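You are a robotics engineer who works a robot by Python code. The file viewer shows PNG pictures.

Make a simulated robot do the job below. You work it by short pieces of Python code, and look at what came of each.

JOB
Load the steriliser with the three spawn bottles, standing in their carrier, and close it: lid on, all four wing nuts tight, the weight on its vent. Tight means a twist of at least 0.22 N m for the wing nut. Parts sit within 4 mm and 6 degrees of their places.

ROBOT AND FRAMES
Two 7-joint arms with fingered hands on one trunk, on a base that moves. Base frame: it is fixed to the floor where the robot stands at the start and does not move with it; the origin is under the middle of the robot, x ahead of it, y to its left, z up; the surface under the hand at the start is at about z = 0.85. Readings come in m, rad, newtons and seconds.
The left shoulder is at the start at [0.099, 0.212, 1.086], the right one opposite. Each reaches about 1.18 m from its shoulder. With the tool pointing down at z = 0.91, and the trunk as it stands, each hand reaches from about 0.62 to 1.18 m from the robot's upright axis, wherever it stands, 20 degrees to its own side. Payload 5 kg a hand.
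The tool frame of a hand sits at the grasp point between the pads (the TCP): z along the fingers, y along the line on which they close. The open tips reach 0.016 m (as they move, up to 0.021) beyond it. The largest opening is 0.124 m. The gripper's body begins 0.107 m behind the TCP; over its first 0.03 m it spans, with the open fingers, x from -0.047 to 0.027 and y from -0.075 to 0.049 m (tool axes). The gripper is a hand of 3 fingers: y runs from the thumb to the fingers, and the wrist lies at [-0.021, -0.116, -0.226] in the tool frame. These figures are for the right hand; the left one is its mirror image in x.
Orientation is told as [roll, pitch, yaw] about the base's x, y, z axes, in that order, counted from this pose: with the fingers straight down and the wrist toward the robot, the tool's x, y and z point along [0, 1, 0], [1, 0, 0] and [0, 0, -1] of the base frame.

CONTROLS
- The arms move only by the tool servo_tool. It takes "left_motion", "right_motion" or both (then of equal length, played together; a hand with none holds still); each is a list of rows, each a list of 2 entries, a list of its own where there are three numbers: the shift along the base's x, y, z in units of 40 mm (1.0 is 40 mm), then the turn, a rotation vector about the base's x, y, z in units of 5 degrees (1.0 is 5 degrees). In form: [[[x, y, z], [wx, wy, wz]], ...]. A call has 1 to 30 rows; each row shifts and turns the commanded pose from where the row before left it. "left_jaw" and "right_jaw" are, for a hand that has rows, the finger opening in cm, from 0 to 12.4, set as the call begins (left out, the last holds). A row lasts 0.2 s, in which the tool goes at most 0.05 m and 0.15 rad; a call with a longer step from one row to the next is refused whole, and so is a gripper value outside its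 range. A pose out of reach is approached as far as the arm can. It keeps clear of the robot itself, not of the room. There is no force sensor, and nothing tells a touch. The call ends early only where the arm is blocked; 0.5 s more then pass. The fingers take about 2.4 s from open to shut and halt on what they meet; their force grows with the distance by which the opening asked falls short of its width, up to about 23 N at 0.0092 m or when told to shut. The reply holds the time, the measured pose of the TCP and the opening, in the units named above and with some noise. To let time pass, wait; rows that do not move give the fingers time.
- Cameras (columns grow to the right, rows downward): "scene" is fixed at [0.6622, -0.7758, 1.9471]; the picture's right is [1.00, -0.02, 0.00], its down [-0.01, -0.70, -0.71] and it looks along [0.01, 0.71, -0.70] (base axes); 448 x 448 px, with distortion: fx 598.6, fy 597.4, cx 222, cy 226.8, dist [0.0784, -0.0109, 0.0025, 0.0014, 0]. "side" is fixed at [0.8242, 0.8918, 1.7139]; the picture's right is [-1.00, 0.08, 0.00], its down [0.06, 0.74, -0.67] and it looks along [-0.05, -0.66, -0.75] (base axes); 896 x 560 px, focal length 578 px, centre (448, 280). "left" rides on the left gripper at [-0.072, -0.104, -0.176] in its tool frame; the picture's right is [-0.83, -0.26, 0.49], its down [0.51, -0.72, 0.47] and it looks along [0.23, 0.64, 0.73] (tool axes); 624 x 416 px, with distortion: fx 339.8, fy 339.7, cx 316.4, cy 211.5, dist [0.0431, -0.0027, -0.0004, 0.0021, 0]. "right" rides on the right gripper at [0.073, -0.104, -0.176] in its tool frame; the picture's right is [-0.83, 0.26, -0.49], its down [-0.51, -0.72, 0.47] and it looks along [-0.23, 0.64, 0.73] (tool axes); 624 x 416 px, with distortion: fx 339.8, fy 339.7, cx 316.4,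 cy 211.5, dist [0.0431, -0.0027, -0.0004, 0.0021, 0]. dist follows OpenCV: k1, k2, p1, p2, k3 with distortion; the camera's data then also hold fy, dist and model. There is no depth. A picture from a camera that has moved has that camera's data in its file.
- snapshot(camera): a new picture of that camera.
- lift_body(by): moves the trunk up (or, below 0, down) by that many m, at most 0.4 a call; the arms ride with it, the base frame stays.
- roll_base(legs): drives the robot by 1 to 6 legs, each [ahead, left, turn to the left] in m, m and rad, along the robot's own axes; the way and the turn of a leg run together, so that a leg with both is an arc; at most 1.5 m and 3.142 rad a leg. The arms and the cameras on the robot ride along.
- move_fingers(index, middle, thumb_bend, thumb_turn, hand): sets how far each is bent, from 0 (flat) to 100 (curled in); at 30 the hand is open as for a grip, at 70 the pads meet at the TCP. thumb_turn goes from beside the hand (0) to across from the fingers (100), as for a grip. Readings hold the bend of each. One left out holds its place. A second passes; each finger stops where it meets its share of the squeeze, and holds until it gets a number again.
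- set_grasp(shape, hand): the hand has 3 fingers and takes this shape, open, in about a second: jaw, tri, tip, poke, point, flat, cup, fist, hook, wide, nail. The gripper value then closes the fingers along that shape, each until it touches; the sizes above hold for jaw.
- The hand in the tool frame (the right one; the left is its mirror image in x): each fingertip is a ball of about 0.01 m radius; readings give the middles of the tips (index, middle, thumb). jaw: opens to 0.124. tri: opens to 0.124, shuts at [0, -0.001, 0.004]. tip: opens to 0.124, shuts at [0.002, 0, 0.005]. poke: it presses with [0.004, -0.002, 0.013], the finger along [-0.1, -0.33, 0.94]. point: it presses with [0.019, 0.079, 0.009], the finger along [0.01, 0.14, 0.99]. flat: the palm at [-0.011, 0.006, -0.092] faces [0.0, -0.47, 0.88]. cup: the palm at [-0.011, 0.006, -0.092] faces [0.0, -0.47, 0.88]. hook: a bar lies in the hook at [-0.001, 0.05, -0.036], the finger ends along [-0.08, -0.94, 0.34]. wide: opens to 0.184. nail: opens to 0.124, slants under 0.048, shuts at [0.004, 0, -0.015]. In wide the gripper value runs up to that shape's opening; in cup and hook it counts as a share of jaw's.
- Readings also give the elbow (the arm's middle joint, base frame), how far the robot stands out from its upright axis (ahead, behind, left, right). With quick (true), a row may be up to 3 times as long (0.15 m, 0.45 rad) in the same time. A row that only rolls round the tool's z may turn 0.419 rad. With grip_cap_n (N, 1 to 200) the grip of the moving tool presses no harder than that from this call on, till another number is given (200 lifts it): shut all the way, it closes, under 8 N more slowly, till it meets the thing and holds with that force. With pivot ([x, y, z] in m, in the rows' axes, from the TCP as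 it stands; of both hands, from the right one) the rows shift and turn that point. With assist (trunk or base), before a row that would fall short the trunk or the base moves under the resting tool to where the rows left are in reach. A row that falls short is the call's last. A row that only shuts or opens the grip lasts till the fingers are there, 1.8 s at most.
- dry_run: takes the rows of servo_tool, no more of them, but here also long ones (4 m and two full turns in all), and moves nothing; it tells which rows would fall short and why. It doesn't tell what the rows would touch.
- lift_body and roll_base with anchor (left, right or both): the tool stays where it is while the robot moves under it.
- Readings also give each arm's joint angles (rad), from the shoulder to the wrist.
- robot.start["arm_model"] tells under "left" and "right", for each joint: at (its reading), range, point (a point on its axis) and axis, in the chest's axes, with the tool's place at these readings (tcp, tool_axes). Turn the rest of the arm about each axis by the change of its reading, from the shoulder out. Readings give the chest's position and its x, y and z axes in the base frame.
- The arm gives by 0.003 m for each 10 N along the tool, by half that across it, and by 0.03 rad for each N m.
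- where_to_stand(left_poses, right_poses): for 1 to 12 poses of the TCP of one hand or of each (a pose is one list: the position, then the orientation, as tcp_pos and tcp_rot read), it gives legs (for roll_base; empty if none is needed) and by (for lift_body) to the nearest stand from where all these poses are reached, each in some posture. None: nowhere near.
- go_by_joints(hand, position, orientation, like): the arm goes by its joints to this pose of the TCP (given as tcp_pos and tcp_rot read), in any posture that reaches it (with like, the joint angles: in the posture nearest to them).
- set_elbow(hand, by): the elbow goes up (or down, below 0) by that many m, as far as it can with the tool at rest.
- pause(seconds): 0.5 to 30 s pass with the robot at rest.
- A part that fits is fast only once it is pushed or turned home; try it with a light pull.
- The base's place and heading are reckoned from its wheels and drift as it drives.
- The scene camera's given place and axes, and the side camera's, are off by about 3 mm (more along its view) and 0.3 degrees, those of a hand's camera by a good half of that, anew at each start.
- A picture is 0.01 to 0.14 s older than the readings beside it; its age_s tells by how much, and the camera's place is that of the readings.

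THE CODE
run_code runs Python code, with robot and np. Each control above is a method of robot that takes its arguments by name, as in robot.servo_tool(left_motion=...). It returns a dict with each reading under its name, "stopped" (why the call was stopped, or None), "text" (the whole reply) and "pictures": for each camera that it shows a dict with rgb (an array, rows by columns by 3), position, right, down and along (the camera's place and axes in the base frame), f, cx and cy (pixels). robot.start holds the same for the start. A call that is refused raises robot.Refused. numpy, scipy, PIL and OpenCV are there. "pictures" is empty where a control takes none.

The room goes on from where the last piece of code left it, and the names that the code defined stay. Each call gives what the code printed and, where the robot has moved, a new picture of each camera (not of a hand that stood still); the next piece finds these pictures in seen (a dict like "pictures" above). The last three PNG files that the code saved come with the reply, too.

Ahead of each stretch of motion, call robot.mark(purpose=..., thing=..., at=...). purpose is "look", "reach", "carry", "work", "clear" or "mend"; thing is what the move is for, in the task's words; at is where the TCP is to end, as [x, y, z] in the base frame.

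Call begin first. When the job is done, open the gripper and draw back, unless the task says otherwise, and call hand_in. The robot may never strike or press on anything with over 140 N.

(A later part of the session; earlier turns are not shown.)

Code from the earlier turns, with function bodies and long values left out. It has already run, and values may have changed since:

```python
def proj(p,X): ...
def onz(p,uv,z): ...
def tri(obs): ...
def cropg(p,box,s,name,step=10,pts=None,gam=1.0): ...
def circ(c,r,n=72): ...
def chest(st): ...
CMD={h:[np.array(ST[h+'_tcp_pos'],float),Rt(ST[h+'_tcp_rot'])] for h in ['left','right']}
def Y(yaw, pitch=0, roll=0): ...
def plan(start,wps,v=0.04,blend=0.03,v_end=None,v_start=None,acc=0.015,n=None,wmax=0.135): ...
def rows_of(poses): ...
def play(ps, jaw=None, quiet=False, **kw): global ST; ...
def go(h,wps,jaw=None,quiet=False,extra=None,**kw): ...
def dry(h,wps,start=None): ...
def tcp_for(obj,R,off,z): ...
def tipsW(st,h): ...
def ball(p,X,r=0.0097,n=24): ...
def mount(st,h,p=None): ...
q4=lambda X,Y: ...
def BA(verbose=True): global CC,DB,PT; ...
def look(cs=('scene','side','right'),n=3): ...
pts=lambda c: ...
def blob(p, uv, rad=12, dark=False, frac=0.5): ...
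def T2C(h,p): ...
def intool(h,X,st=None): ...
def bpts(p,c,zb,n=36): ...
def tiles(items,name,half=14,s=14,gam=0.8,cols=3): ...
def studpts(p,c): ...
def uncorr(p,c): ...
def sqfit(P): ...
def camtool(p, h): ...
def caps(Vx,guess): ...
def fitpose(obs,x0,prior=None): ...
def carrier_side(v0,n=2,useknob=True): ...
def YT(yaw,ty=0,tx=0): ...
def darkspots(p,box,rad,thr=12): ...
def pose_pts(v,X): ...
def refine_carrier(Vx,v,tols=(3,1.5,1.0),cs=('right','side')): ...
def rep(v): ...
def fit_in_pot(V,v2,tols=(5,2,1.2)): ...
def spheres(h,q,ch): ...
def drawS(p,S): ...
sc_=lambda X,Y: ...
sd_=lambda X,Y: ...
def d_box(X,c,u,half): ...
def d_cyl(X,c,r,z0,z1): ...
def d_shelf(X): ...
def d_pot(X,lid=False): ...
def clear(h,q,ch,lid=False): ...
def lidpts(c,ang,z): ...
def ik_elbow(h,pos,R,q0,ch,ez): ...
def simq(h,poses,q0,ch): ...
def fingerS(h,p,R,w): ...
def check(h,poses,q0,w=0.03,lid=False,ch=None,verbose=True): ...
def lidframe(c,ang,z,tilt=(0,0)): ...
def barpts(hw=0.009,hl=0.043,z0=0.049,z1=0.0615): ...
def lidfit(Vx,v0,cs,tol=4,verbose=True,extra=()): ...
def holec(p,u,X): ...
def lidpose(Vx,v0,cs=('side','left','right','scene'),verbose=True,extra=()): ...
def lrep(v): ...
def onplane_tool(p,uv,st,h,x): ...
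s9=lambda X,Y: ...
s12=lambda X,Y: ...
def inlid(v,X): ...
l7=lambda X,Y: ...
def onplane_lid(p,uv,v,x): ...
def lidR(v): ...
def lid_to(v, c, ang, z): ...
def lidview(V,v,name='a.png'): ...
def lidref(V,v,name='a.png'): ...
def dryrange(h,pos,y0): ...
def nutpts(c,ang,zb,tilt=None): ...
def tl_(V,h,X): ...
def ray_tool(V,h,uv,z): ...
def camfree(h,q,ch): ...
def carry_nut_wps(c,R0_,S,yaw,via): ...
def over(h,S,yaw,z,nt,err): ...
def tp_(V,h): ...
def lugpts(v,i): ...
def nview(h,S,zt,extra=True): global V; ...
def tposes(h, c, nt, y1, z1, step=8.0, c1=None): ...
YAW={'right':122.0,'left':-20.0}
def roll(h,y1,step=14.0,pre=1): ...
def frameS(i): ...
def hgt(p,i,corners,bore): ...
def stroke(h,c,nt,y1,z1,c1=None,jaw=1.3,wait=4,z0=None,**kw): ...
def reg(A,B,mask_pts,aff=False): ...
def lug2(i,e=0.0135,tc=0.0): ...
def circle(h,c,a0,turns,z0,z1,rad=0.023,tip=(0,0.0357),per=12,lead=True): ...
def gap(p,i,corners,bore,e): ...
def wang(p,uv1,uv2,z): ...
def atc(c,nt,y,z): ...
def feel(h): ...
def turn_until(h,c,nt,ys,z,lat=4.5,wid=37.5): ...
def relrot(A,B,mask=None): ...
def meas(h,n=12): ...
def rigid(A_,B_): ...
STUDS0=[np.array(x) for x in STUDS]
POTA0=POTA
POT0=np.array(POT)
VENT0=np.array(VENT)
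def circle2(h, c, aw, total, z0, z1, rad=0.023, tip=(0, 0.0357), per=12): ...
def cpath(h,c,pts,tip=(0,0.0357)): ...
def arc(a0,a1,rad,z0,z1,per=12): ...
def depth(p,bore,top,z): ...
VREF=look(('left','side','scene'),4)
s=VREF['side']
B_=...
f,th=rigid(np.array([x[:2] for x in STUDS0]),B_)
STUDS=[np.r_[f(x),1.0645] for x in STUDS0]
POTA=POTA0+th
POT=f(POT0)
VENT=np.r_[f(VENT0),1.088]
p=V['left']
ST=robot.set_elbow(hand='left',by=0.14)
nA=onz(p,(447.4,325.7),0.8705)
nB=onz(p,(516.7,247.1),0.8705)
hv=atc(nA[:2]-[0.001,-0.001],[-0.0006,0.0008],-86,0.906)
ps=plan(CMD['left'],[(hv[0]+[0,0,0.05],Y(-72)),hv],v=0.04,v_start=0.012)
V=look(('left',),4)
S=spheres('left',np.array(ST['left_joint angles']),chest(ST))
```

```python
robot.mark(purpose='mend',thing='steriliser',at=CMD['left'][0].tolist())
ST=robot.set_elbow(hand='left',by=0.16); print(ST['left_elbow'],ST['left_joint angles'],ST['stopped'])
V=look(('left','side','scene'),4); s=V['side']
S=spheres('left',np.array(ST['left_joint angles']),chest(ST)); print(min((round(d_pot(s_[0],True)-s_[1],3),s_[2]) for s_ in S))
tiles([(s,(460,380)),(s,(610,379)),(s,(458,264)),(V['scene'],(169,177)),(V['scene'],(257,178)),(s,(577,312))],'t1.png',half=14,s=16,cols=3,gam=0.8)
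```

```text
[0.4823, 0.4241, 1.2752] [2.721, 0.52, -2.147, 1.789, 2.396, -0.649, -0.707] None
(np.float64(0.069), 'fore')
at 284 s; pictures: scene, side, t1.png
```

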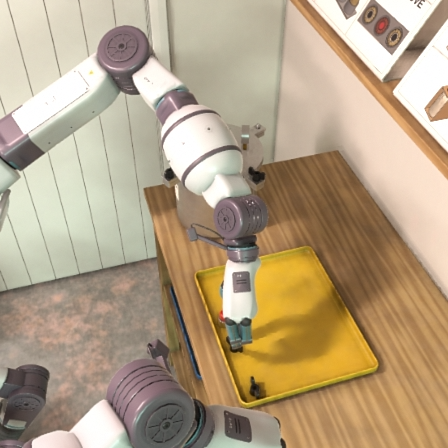

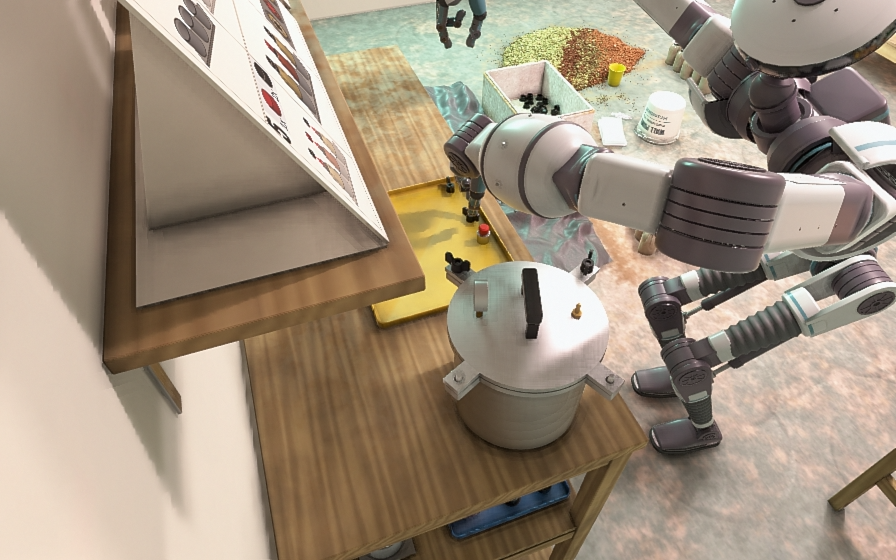

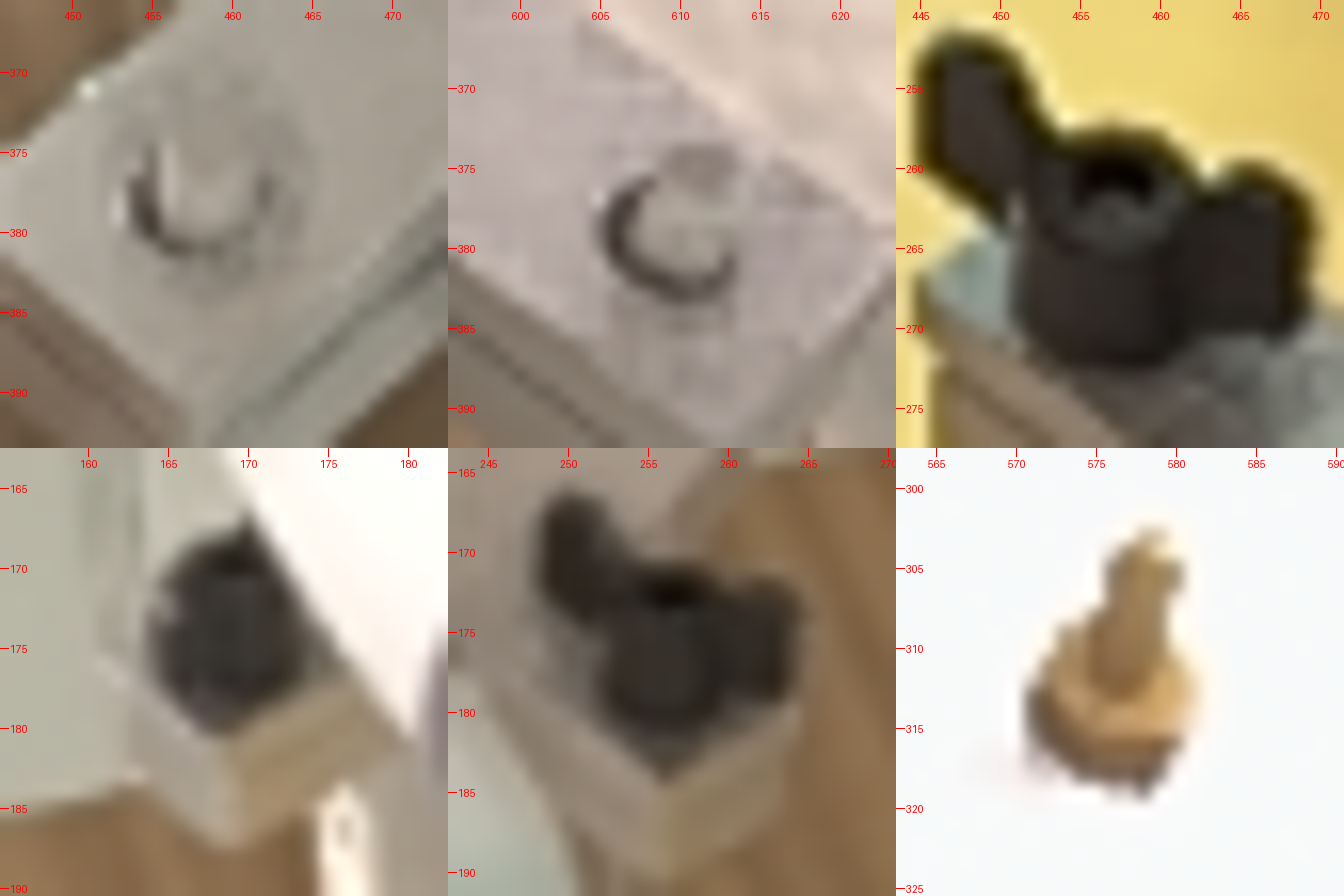

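```python
tiles([(s,(588,264)),(VREF['side'],(590,258))],'t1.png',half=16,s=16,cols=2,gam=0.6)
B_=np.array([onz(s,(457.2,261.0),1.0685)[:2],onz(s,(458.4,374.6),1.0645)[:2],onz(s,(611.2,375.0),1.0645)[:2]])
f,th=rigid(np.array([x[:2] for x in STUDS0[:3]]),B_)
STUDS=[np.r_[f(x),1.0645] for x in STUDS0]; POTA=POTA0+th; POT=f(POT0); VENT=np.r_[f(VENT0),1.088]; SD=STUDS[3]; SA=STUDS[0]
print(STUDS,POTA,POT,POT-POT0[:2],VENT, onz(s,(578.3,303.7),1.088))
p=V['left']; print(tp_(V,'left')[0]-CMD['left'][0])
cropg(p,(290,240,400,340),9,'t2.png',5,gam=0.6,pts=proj(p,circ(nA,0.0045,12)))
```

```text
rot -18.0070873671288 res [ 0.2171 -0.0924  0.2812 -0.1709 -0.4983  0.2633]
[array([0.7631, 0.2817, 1.0645]), array([0.7788, 0.482 , 1.0645]), array([0.5785, 0.4977, 1.0645]), array([0.5628, 0.2973, 1.0645])] -49.4770873671288 [0.6708 0.3897] [-0.0002 -0.0013] [0.6011 0.3968 1.088 ] [0.6033 0.3941 1.088 ]
[ 0.0006 -0.0014 -0.0019]
at 284 s; pictures: t1.png, t2.png
```

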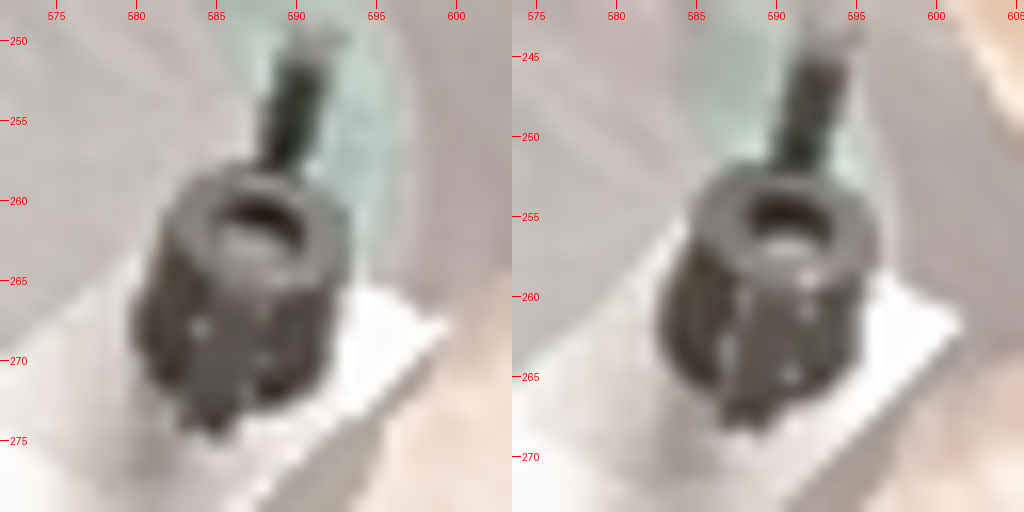

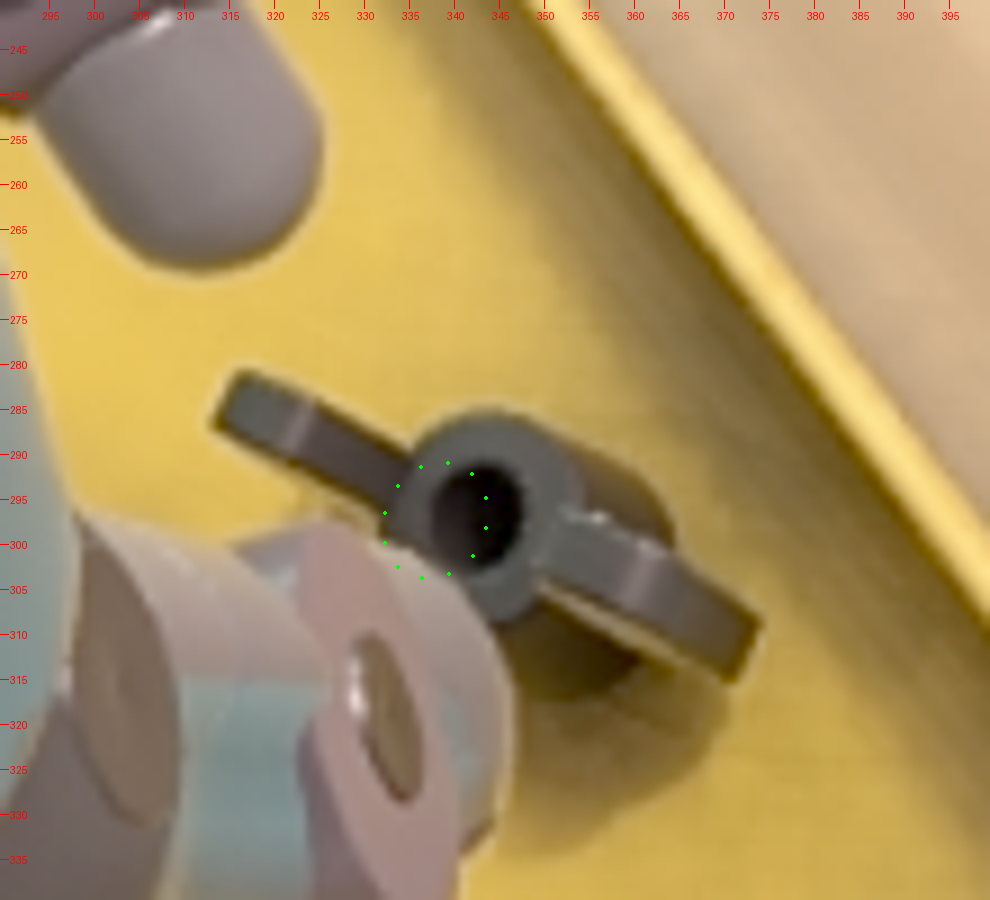

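```python
def elb(h='left'):
    S=spheres(h,np.array(ST[h+'_joint angles']),chest(ST)); c=min((round(d_pot(s_[0],True)-s_[1],3),s_[2]) for s_ in S if s_[2]!='hand'); sh=min((round(d_shelf(s_[0])-s_[1],3),s_[2]) for s_ in S)
    print('arm-pot',c,'arm-shelf',sh); return c[0]
for zt in (0.033,0.035,0.037): print(ray_tool(V,'left',(342.5,296.8),zt))
nt=ray_tool(V,'left',(342.5,296.8),0.035)
g=CMD['left'][0]+CMD['left'][1]@np.r_[nt[:2]-[-0.0008,0.0003],0]; g[2]=0.8732; print(g)
robot.mark(purpose='reach',thing='wing nut',at=g.tolist())
r=go('left',[(g+[0,0,0.018],Y(-86)),(g,Y(-86))],v=0.012,blend=0.008); elb()
Vg=look(('left','scene'),3); print(tp_(Vg,'left')[0]-CMD['left'][0])
cropg(Vg['left'],(275,235,365,325),10,'t2.png',5,gam=0.6)
tiles([(Vg['scene'],nA)],'t1.png',half=24,s=14,cols=1,gam=0.6)
```

```text
[-0.0038 -0.0012  0.033 ]
[-0.0032 -0.0002  0.035 ]
[-0.0025  0.0008  0.037 ]
[ 0.7002 -0.0427  0.8732]
t 285.2 stopped None
left [0.6984, -0.0432, 0.8717] [ -0.17  -0.11 -86.  ] w 0.0239 err mm [-1.8 -0.5 -1.5] q [2.62, 0.545, -2.094, 1.801, 2.262, -0.646, -0.637] elb [0.4974, 0.4323, 1.2413]
   tips [[-0.0015, 0.0202, 0.0049], [0.0123, -0.0042, -0.056], [-0.0001, -0.0239, 0.0048]] [62.0, 93.0, 63.0, 100.0]
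arm-pot (np.float64(0.043), 'fore') arm-shelf (np.float64(0.267), 'fore')
[-0.0005 -0.0001 -0.0017]
at 285 s; pictures: scene, left, side, t2.png, t1.png
```

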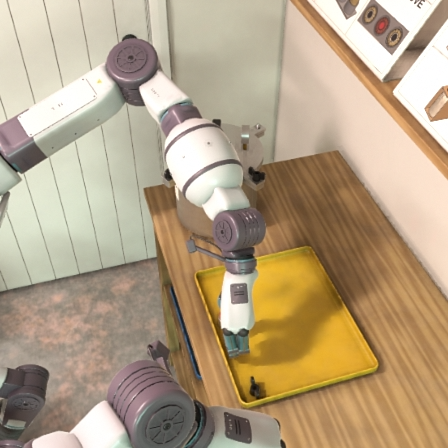

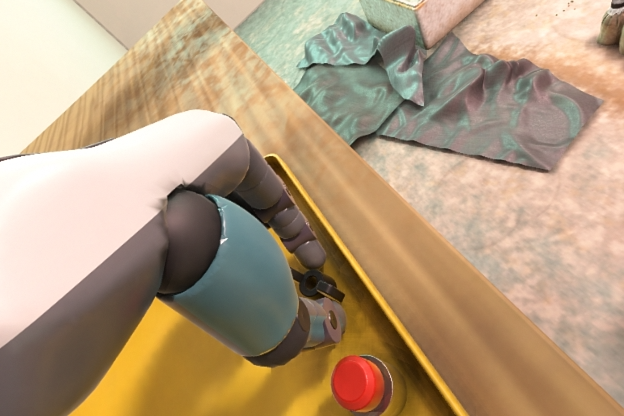

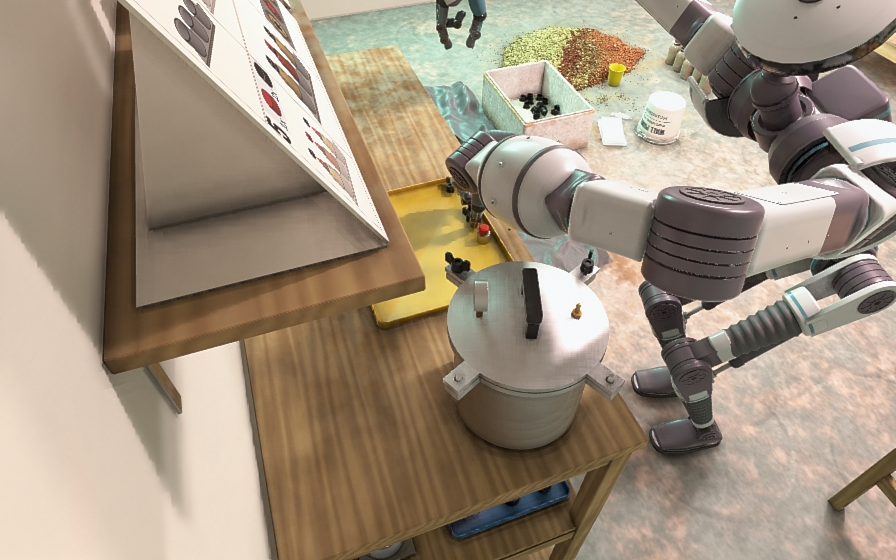

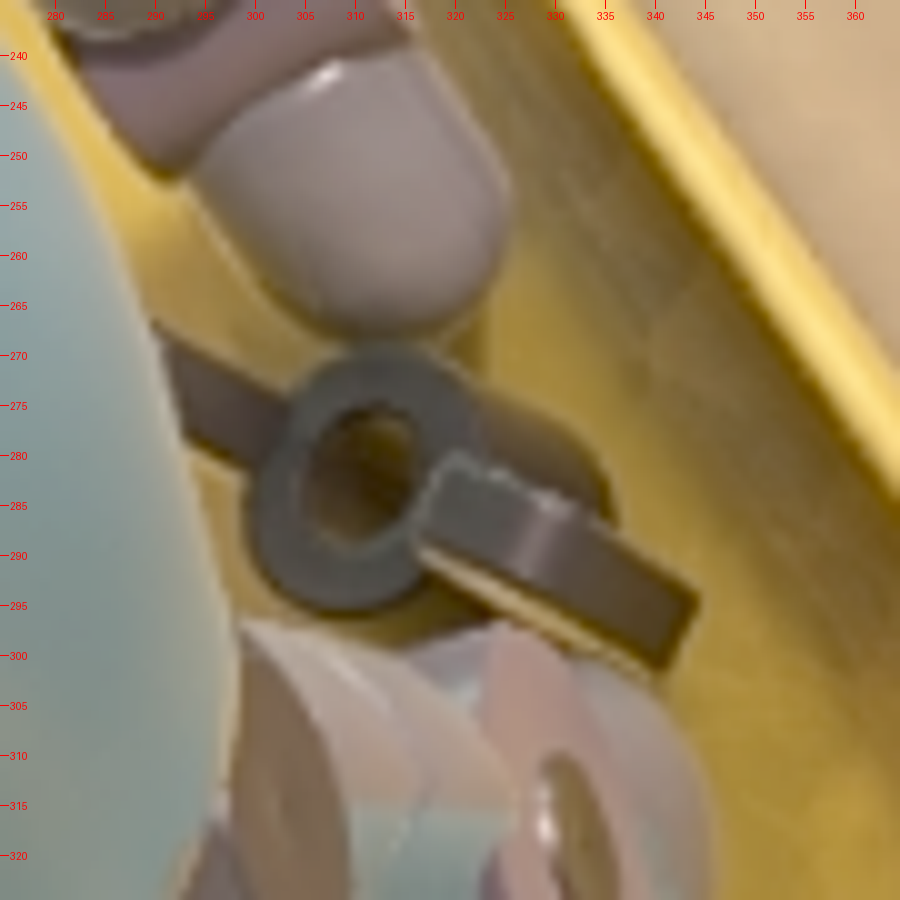

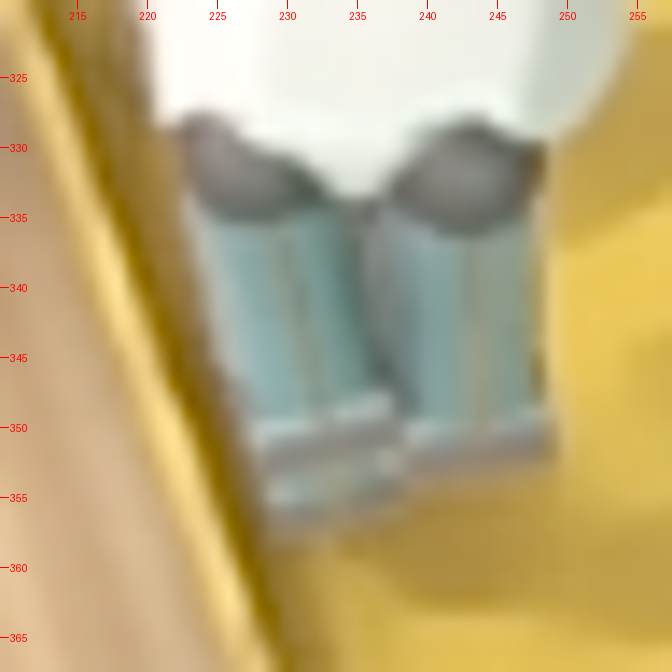

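```python
a=ray_tool(Vg,'left',(310.5,282.3),0.0012); b=ray_tool(Vg,'left',(317.5,279.8),0.0012); print(a,b)
d=CMD['left'][1]@np.r_[(a-b)[:2]*[0.85,0.5],0]; print(d)
g=CMD['left'][0]+d+[0,0,0.0008]
r=go('left',[(g,Y(-86))],v=0.004); elb()
Vg=look(('left',),3); print(tp_(Vg,'left')[0]-CMD['left'][0])
cropg(Vg['left'],(275,235,365,325),10,'t2.png',5,gam=0.6,pts=[(317.5,279.8)])
```

```text
[0.0024 0.0018 0.0012] [-0.0026  0.001   0.0012]
[ 0.0043 -0.0001  0.    ]
t 286.0 stopped None
left [0.7044, -0.0433, 0.8723] [ -0.17   0.   -86.  ] w 0.0239 err mm [-0.1 -0.5 -1.7] q [2.613, 0.541, -2.087, 1.787, 2.264, -0.654, -0.644] elb [0.4952, 0.4292, 1.2398]
   tips [[-0.0015, 0.0202, 0.0049], [0.0123, -0.0042, -0.056], [-0.0001, -0.0239, 0.0048]] [62.0, 93.0, 63.0, 100.0]
arm-pot (np.float64(0.044), 'fore') arm-shelf (np.float64(0.265), 'fore')
[ 0.0004 -0.001  -0.0012]
at 286 s; pictures: scene, left, side, t2.png
```

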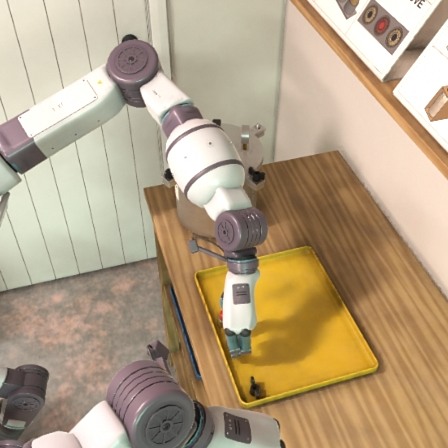

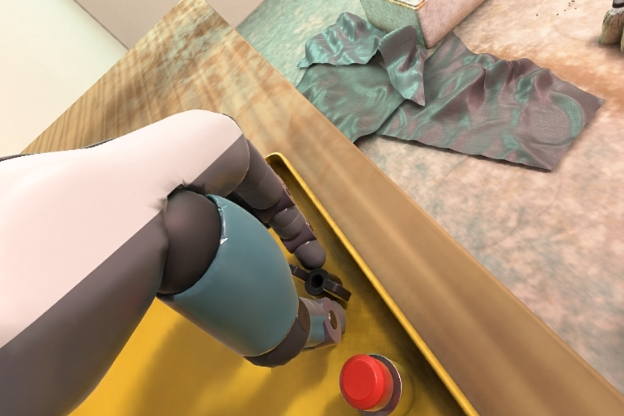

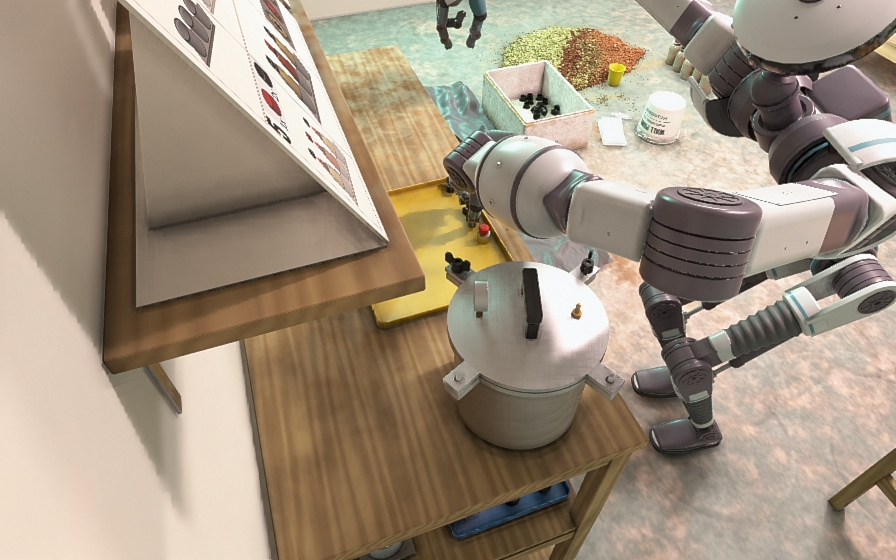

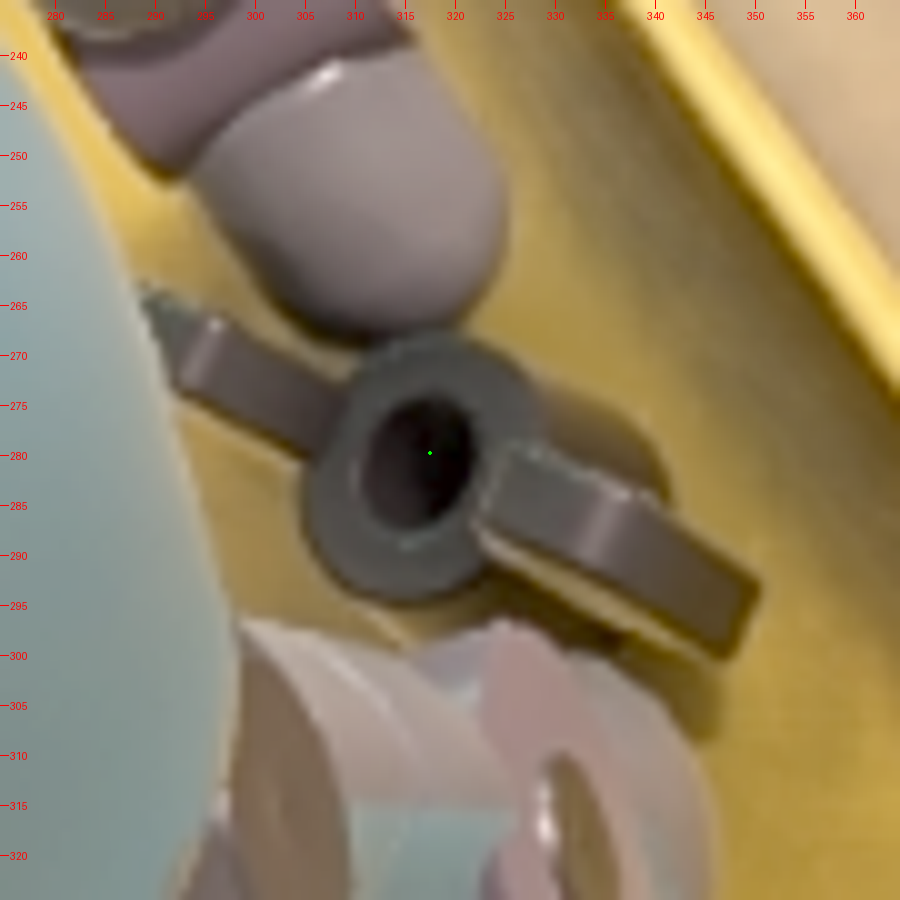

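```python
g=CMD['left'][0].copy()
r=play({'left':[CMD['left']]*5},{'left':1.3},grip_cap_n=7)
robot.mark(purpose='carry',thing='wing nut',at=[0.579,0.498,1.076])
if 0.012<ST['left_gripper_width']<0.023:
    r=go('left',[(g+[0,0,0.09],Y(-84))],v=0.022,v_end=0.015); YAW['left']=-84; elb()
V=look(('left',),3)
cropg(V['left'],(275,235,365,325),10,'t2.png',5,gam=0.6)
SC=STUDS[2]
hv=atc(SC[:2],[-0.002,0.001],40,1.122)
ps=plan(CMD['left'],[((0.69,0.0,1.13),Y(-68)),((0.60,0.20,1.19),Y(-25)),((0.555,0.42,1.18),Y(22)),hv],v=0.045,v_start=0.012)
q=check('left',ps,np.array(ST['left_joint angles']),w=0.02,lid=True)
ys=[20,0,-30,-60,-90,-110,-120,-130,-140]
print(dry('left',[((0.69,0.0,1.13),Y(-68)),((0.60,0.20,1.19),Y(-25)),((0.555,0.42,1.18),Y(22)),hv,atc(SC,[0,0],40,1.075)]+[atc(SC,[0,0],y,1.075) for y in ys]))
```

```text
t 287.5 stopped None
left [0.7046, -0.0431, 0.8722] [ -0.17  -0.11 -86.  ] w 0.0178 err mm [ 0.1 -0.3 -1.8] q [2.613, 0.543, -2.087, 1.787, 2.264, -0.654, -0.644] elb [0.4952, 0.4292, 1.2398]
   tips [[-0.0031, 0.0169, 0.0056], [0.0131, -0.0054, -0.0666], [0.0, -0.0166, 0.0034]] [65.0, 99.0, 65.0, 100.0]
t 289.0 stopped None
left [0.7055, -0.0447, 0.9635] [  0.    -0.17 -84.05] w 0.0178 err mm [ 1.  -1.9 -0.5] q [2.667, 0.576, -1.96, 1.773, 2.248, -0.794, -0.536] elb [0.4824, 0.4437, 1.2595]
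   tips [[-0.0031, 0.0169, 0.0056], [0.013, -0.0044, -0.0707], [0.0, -0.0166, 0.0034]] [65.0, 100.0, 65.0, 100.0]
arm-pot (np.float64(0.087), 'fore') arm-shelf (np.float64(0.232), 'fore')
ok True pot (np.float64(0.025), 'finger21') shelf (np.float64(0.208), 'wrist4') end q [ 2.91  1.46 -1.66  2.12  1.31 -1.87  1.2 ] elbow [0.1698 0.6845 1.1371] rows 21
left hand would fall short: row 14 (row 14: joint 1, 6 at its end (1 is at the shoulder); short by 0.003 m and 0.105 rad; another posture of the arm reaches the last pose; with assist the robot looks for a place from which the rows are in reach)
left fingertips at the last pose, as now bent (base frame): [[0.564, 0.488, 1.069], [0.59, 0.49, 1.145], [0.591, 0.508, 1.071]]
at 289 s; pictures: scene, left, side, t2.png
```

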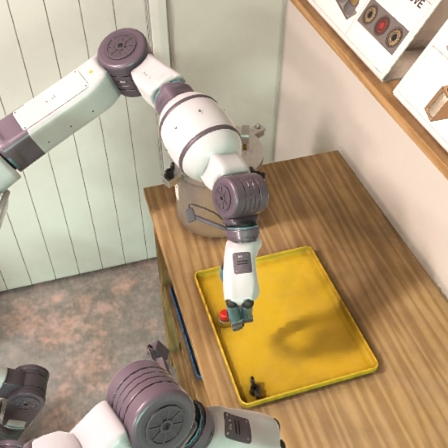

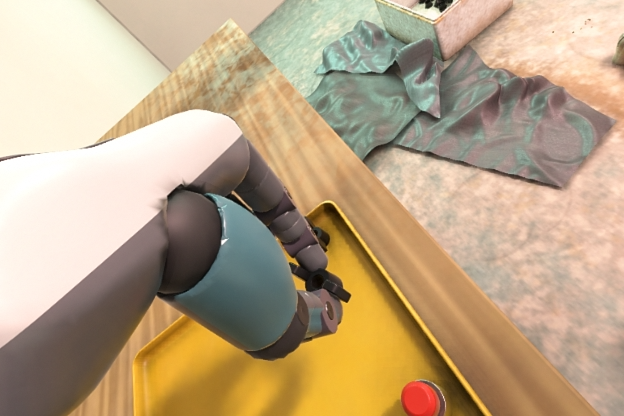

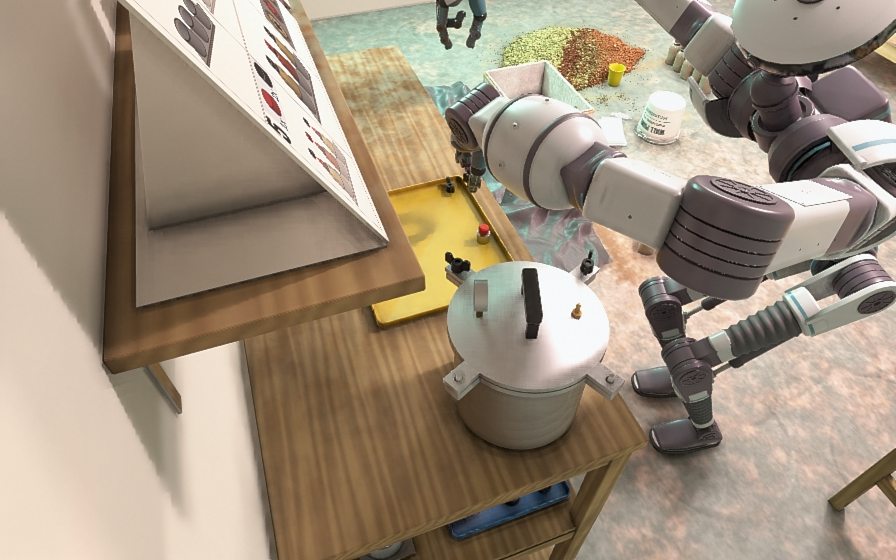

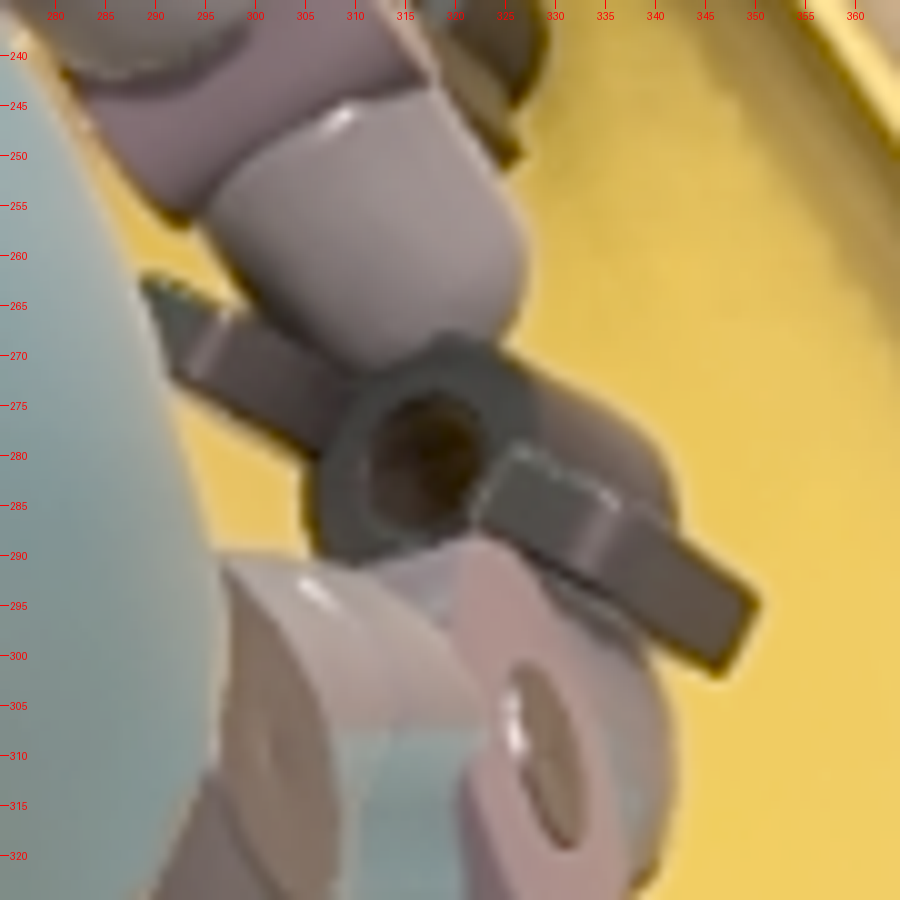

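```python
r=play({'left':ps}); YAW['left']=40; elb()
V=look(('left','side'),4); print(tp_(V,'left')[0]-CMD['left'][0])
cropg(V['left'],(290,250,400,350),9,'t2.png',5,gam=0.7,pts=proj(V['left'],lug2(2)))
tiles([(V['side'],SC+[0,0,0.025])],'t1.png',half=26,s=16,cols=1)
```

```text
t 293.6 stopped None
left [0.5761, 0.4995, 1.1205] [ 0.06 -0.17 40.11] w 0.0186 err mm [-0.3  0.9 -1.5] q [2.555, 1.464, -1.306, 2.129, 1.276, -1.899, 1.185] elb [0.1775, 0.6838, 1.1285]
   tips [[-0.0031, 0.0169, 0.0056], [0.0133, -0.0025, -0.072], [-0.0008, -0.0168, 0.0027]] [65.0, 100.0, 64.0, 100.0]
arm-pot (np.float64(0.193), 'fore') arm-shelf (np.float64(0.251), 'hand')
[-0.0006  0.0005 -0.0017]
at 294 s; pictures: scene, left, side, t2.png, t1.png
```

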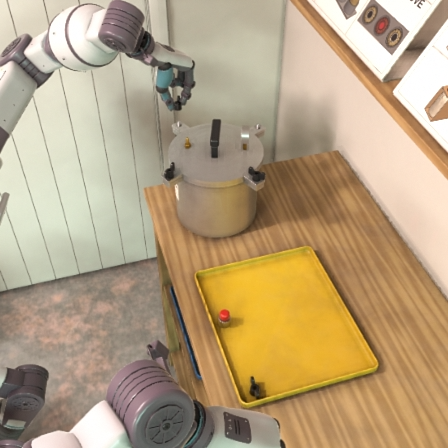

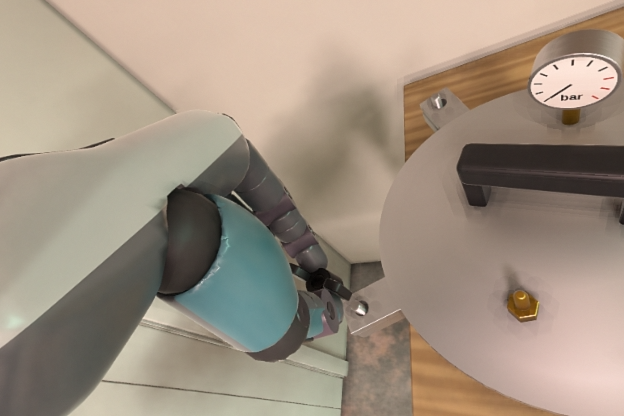

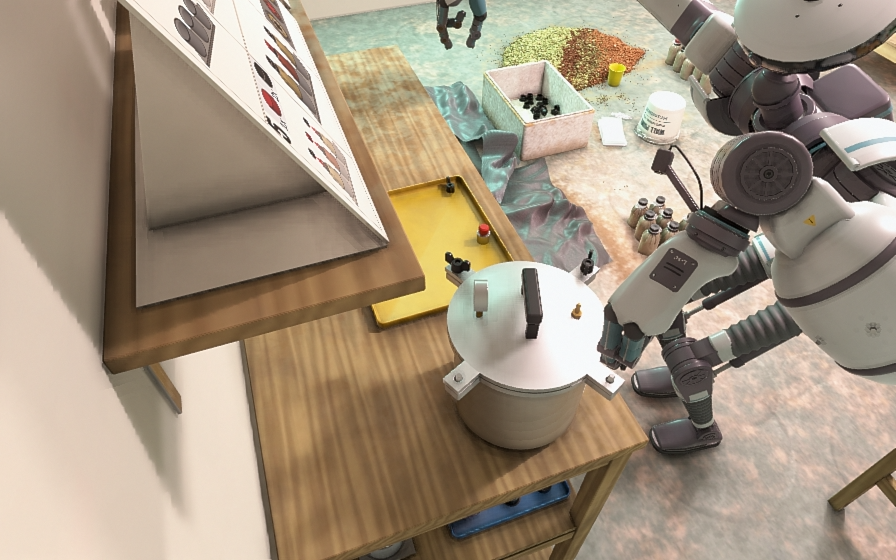

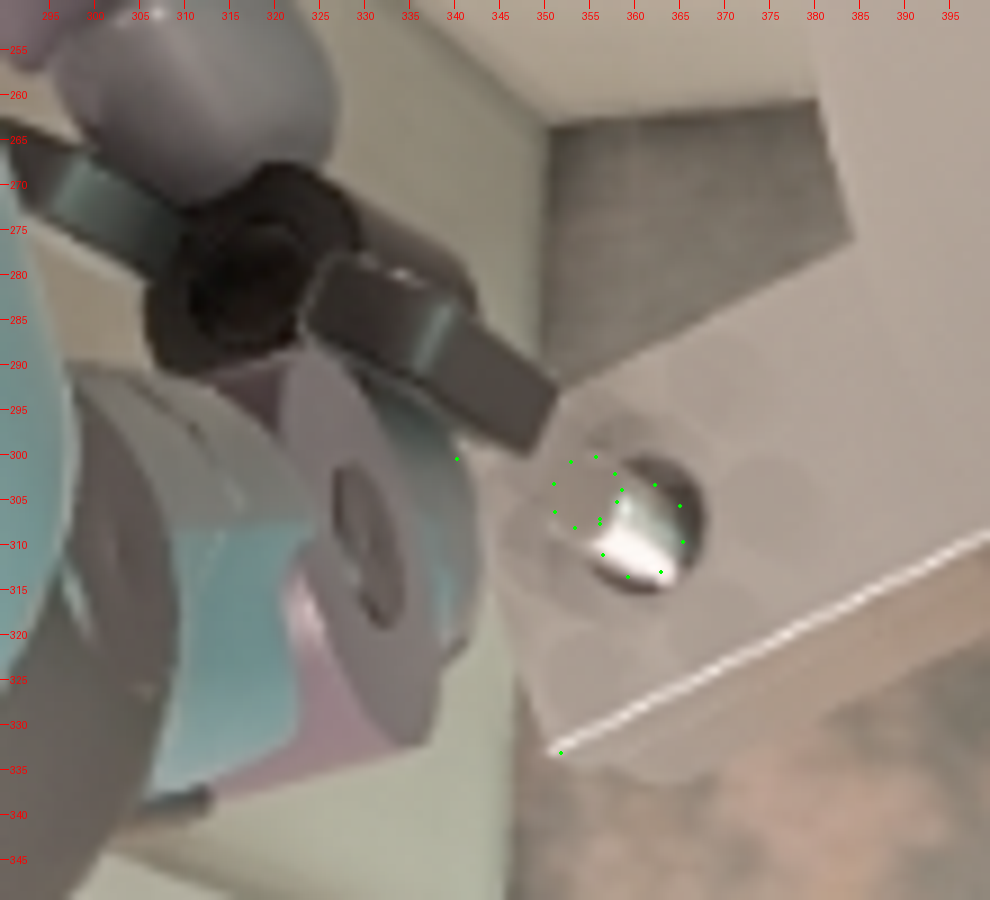

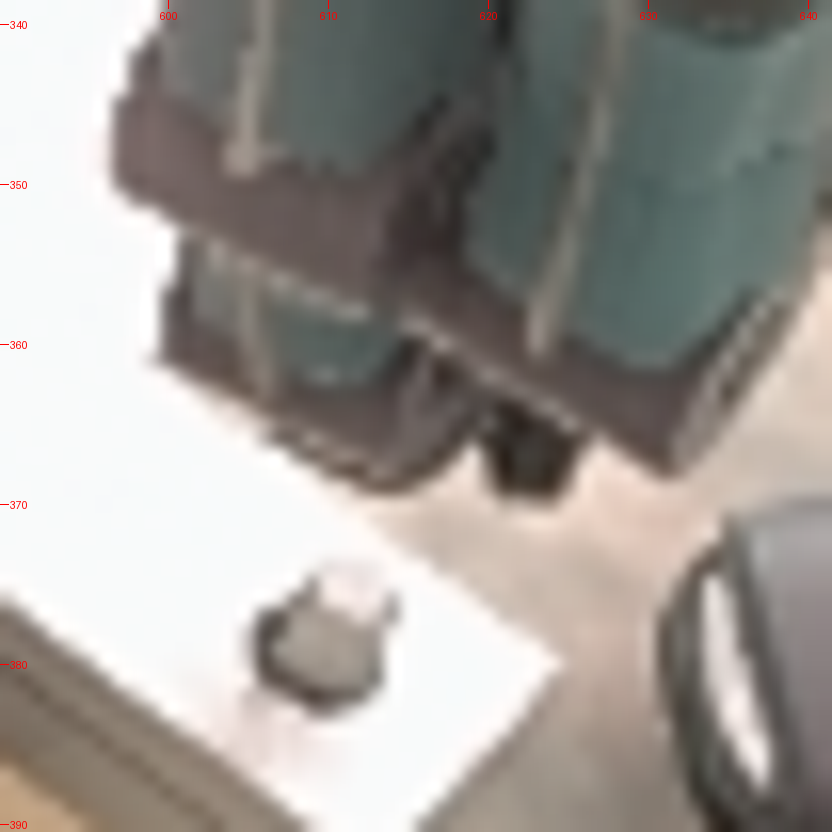

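```python
p=V['left']; VC0=V
St=onz(p,(354.2,304.4),1.0648); print(St-SC, tri([(p,(354.2,304.4)),(V['side'],(611.6,375.3))]))
tp,Rt_=tp_(V,'left')
for zt in (0.001,0.002,0.003): print(zt,onz(p,(317.3,280.7),tp[2]-zt)-St)
CCn=np.array([onz(p,uv,1.052) for uv in [(351,333),(384.3,276.3),(398,309.3)]])
off=onz(p,(317.3,280.7),tp[2]-0.002)-St
g=CMD['left'][0]-np.r_[off[:2],0]; g[2]=1.0875
r=go('left',[(g,Y(40))],v=0.012)
V=look(('left',),4); print(tp_(V,'left')[0]-CMD['left'][0])
cropg(V['left'],(290,240,390,335),10,'t2.png',5,gam=0.7,pts=proj(V['left'],np.r_[CCn,circ(St,0.003,8)]))
print(proj(V['left'],np.r_[CCn,[St]]))
print('vent',tri([(p,(520.5,296)),(VC0['side'],(578.3,303.9))]))
tiles([(p,(522,304))],'t1.png',half=22,s=14,cols=1)
```

```text
[-0.0004 -0.0005  0.0003] (array([0.5783, 0.4976, 1.064 ]), array([ 0. , -0. ,  0.1,  0. ]))
0.001 [-0.0005  0.0003  0.0545]
0.002 [-0.0003  0.001   0.0535]
0.003 [-0.0001  0.0017  0.0525]
t 294.8 stopped None
left [0.5768, 0.498, 1.0851] [ 0.11 -0.17 40.11] w 0.0186 err mm [ 0.1  0.4 -2.4] q [2.499, 1.499, -1.321, 2.175, 1.248, -1.843, 1.213] elb [0.1646, 0.6869, 1.1158]
   tips [[-0.0031, 0.0169, 0.0056], [0.0133, -0.0025, -0.072], [-0.0008, -0.0168, 0.0027]] [65.0, 100.0, 64.0, 100.0]
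[ 0.0003  0.0003 -0.001 ]
[[328.0125 323.2552]
 [365.4748 261.2651]
 [379.0825 296.5314]
 [331.1777 291.4866]]
vent (array([0.6023, 0.3942, 1.0868]), array([ 0.2, -0.2,  0.6,  0.4]))
at 295 s; pictures: scene, left, side, t2.png, t1.png
```

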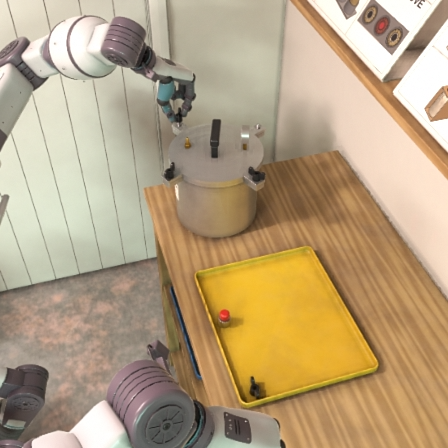

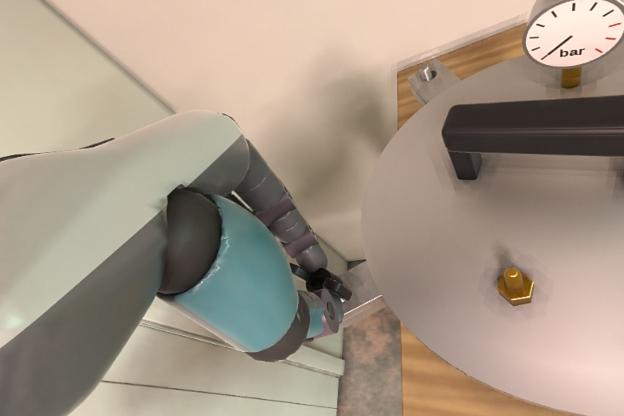

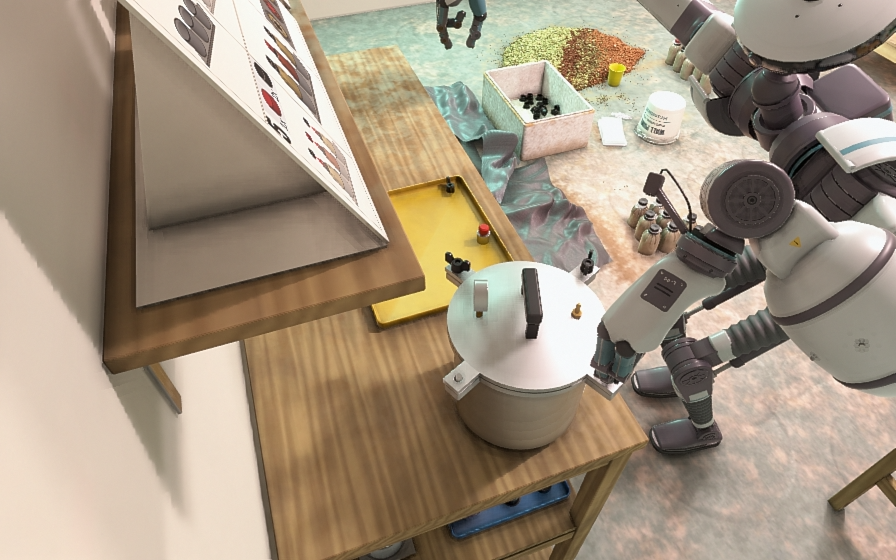

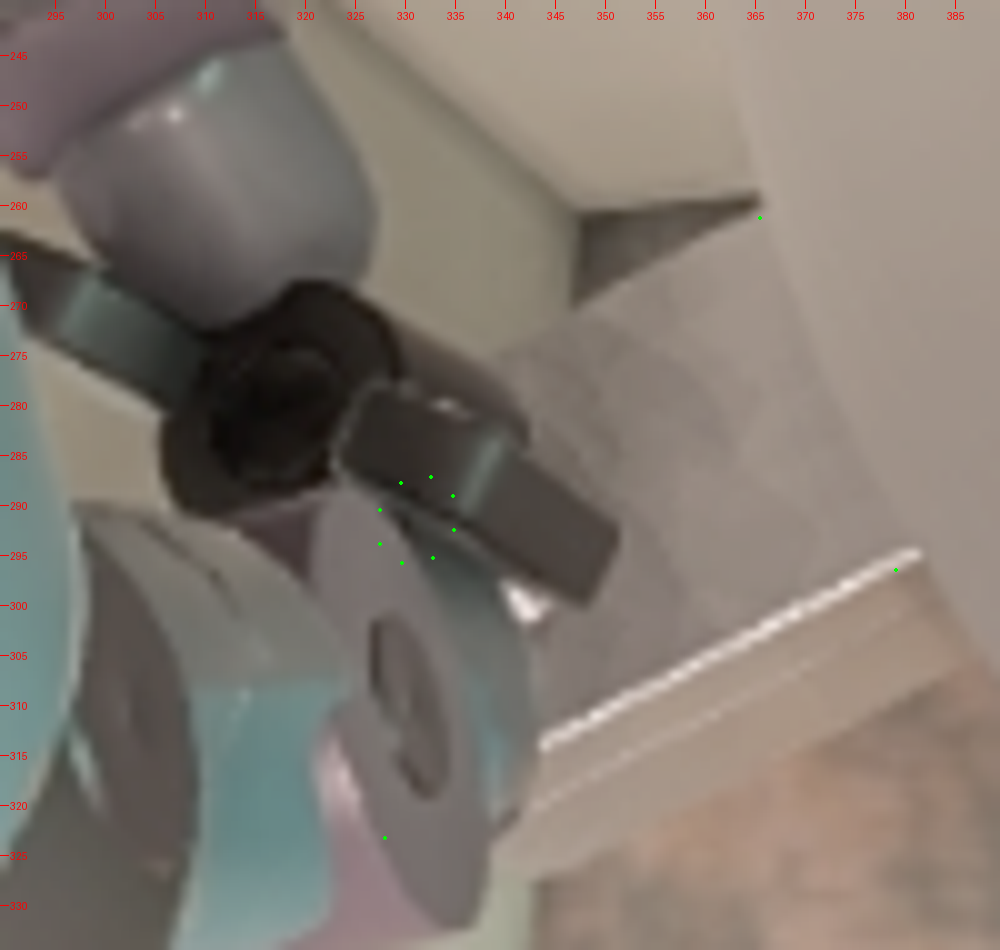

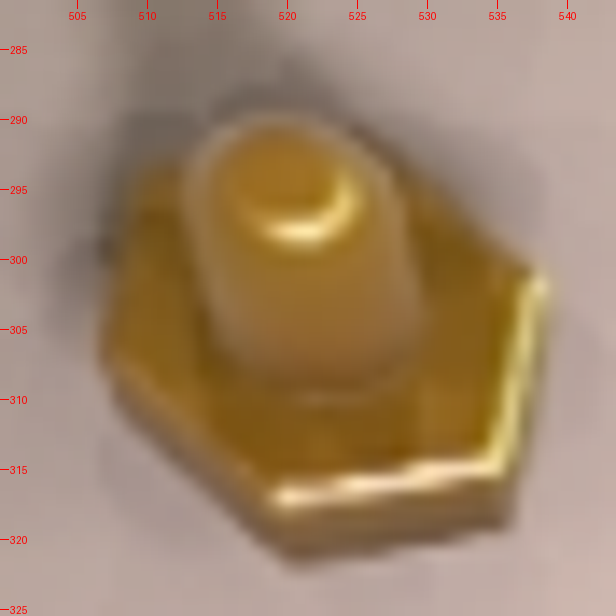

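```python
g=CMD['left'][0]+CMD['left'][1]@[0.0005,0,0]; g[2]=1.0760
r=go('left',[(g,Y(40))],v=0.003)
V=look(('left',),4); print(tp_(V,'left')[0]-CMD['left'][0])
cropg(V['left'],(290,240,390,335),10,'t2.png',5,gam=0.7,pts=proj(V['left'],np.r_[CCn,circ([St[0],St[1],1.0745],0.0045,8)]))
```

```text
t 295.8 stopped None
left [0.5763, 0.4985, 1.0749] [ 0.17 -0.11 40.11] w 0.0176 err mm [-0.1  0.5 -1.1] q [2.482, 1.511, -1.326, 2.187, 1.237, -1.824, 1.22] elb [0.1558, 0.6878, 1.1143]
   tips [[-0.0031, 0.0169, 0.0056], [0.0133, -0.0025, -0.072], [-0.0002, -0.0166, 0.0029]] [65.0, 100.0, 65.0, 100.0]
[ 0.001   0.0013 -0.0008]
at 296 s; pictures: scene, left, side, t2.png
```

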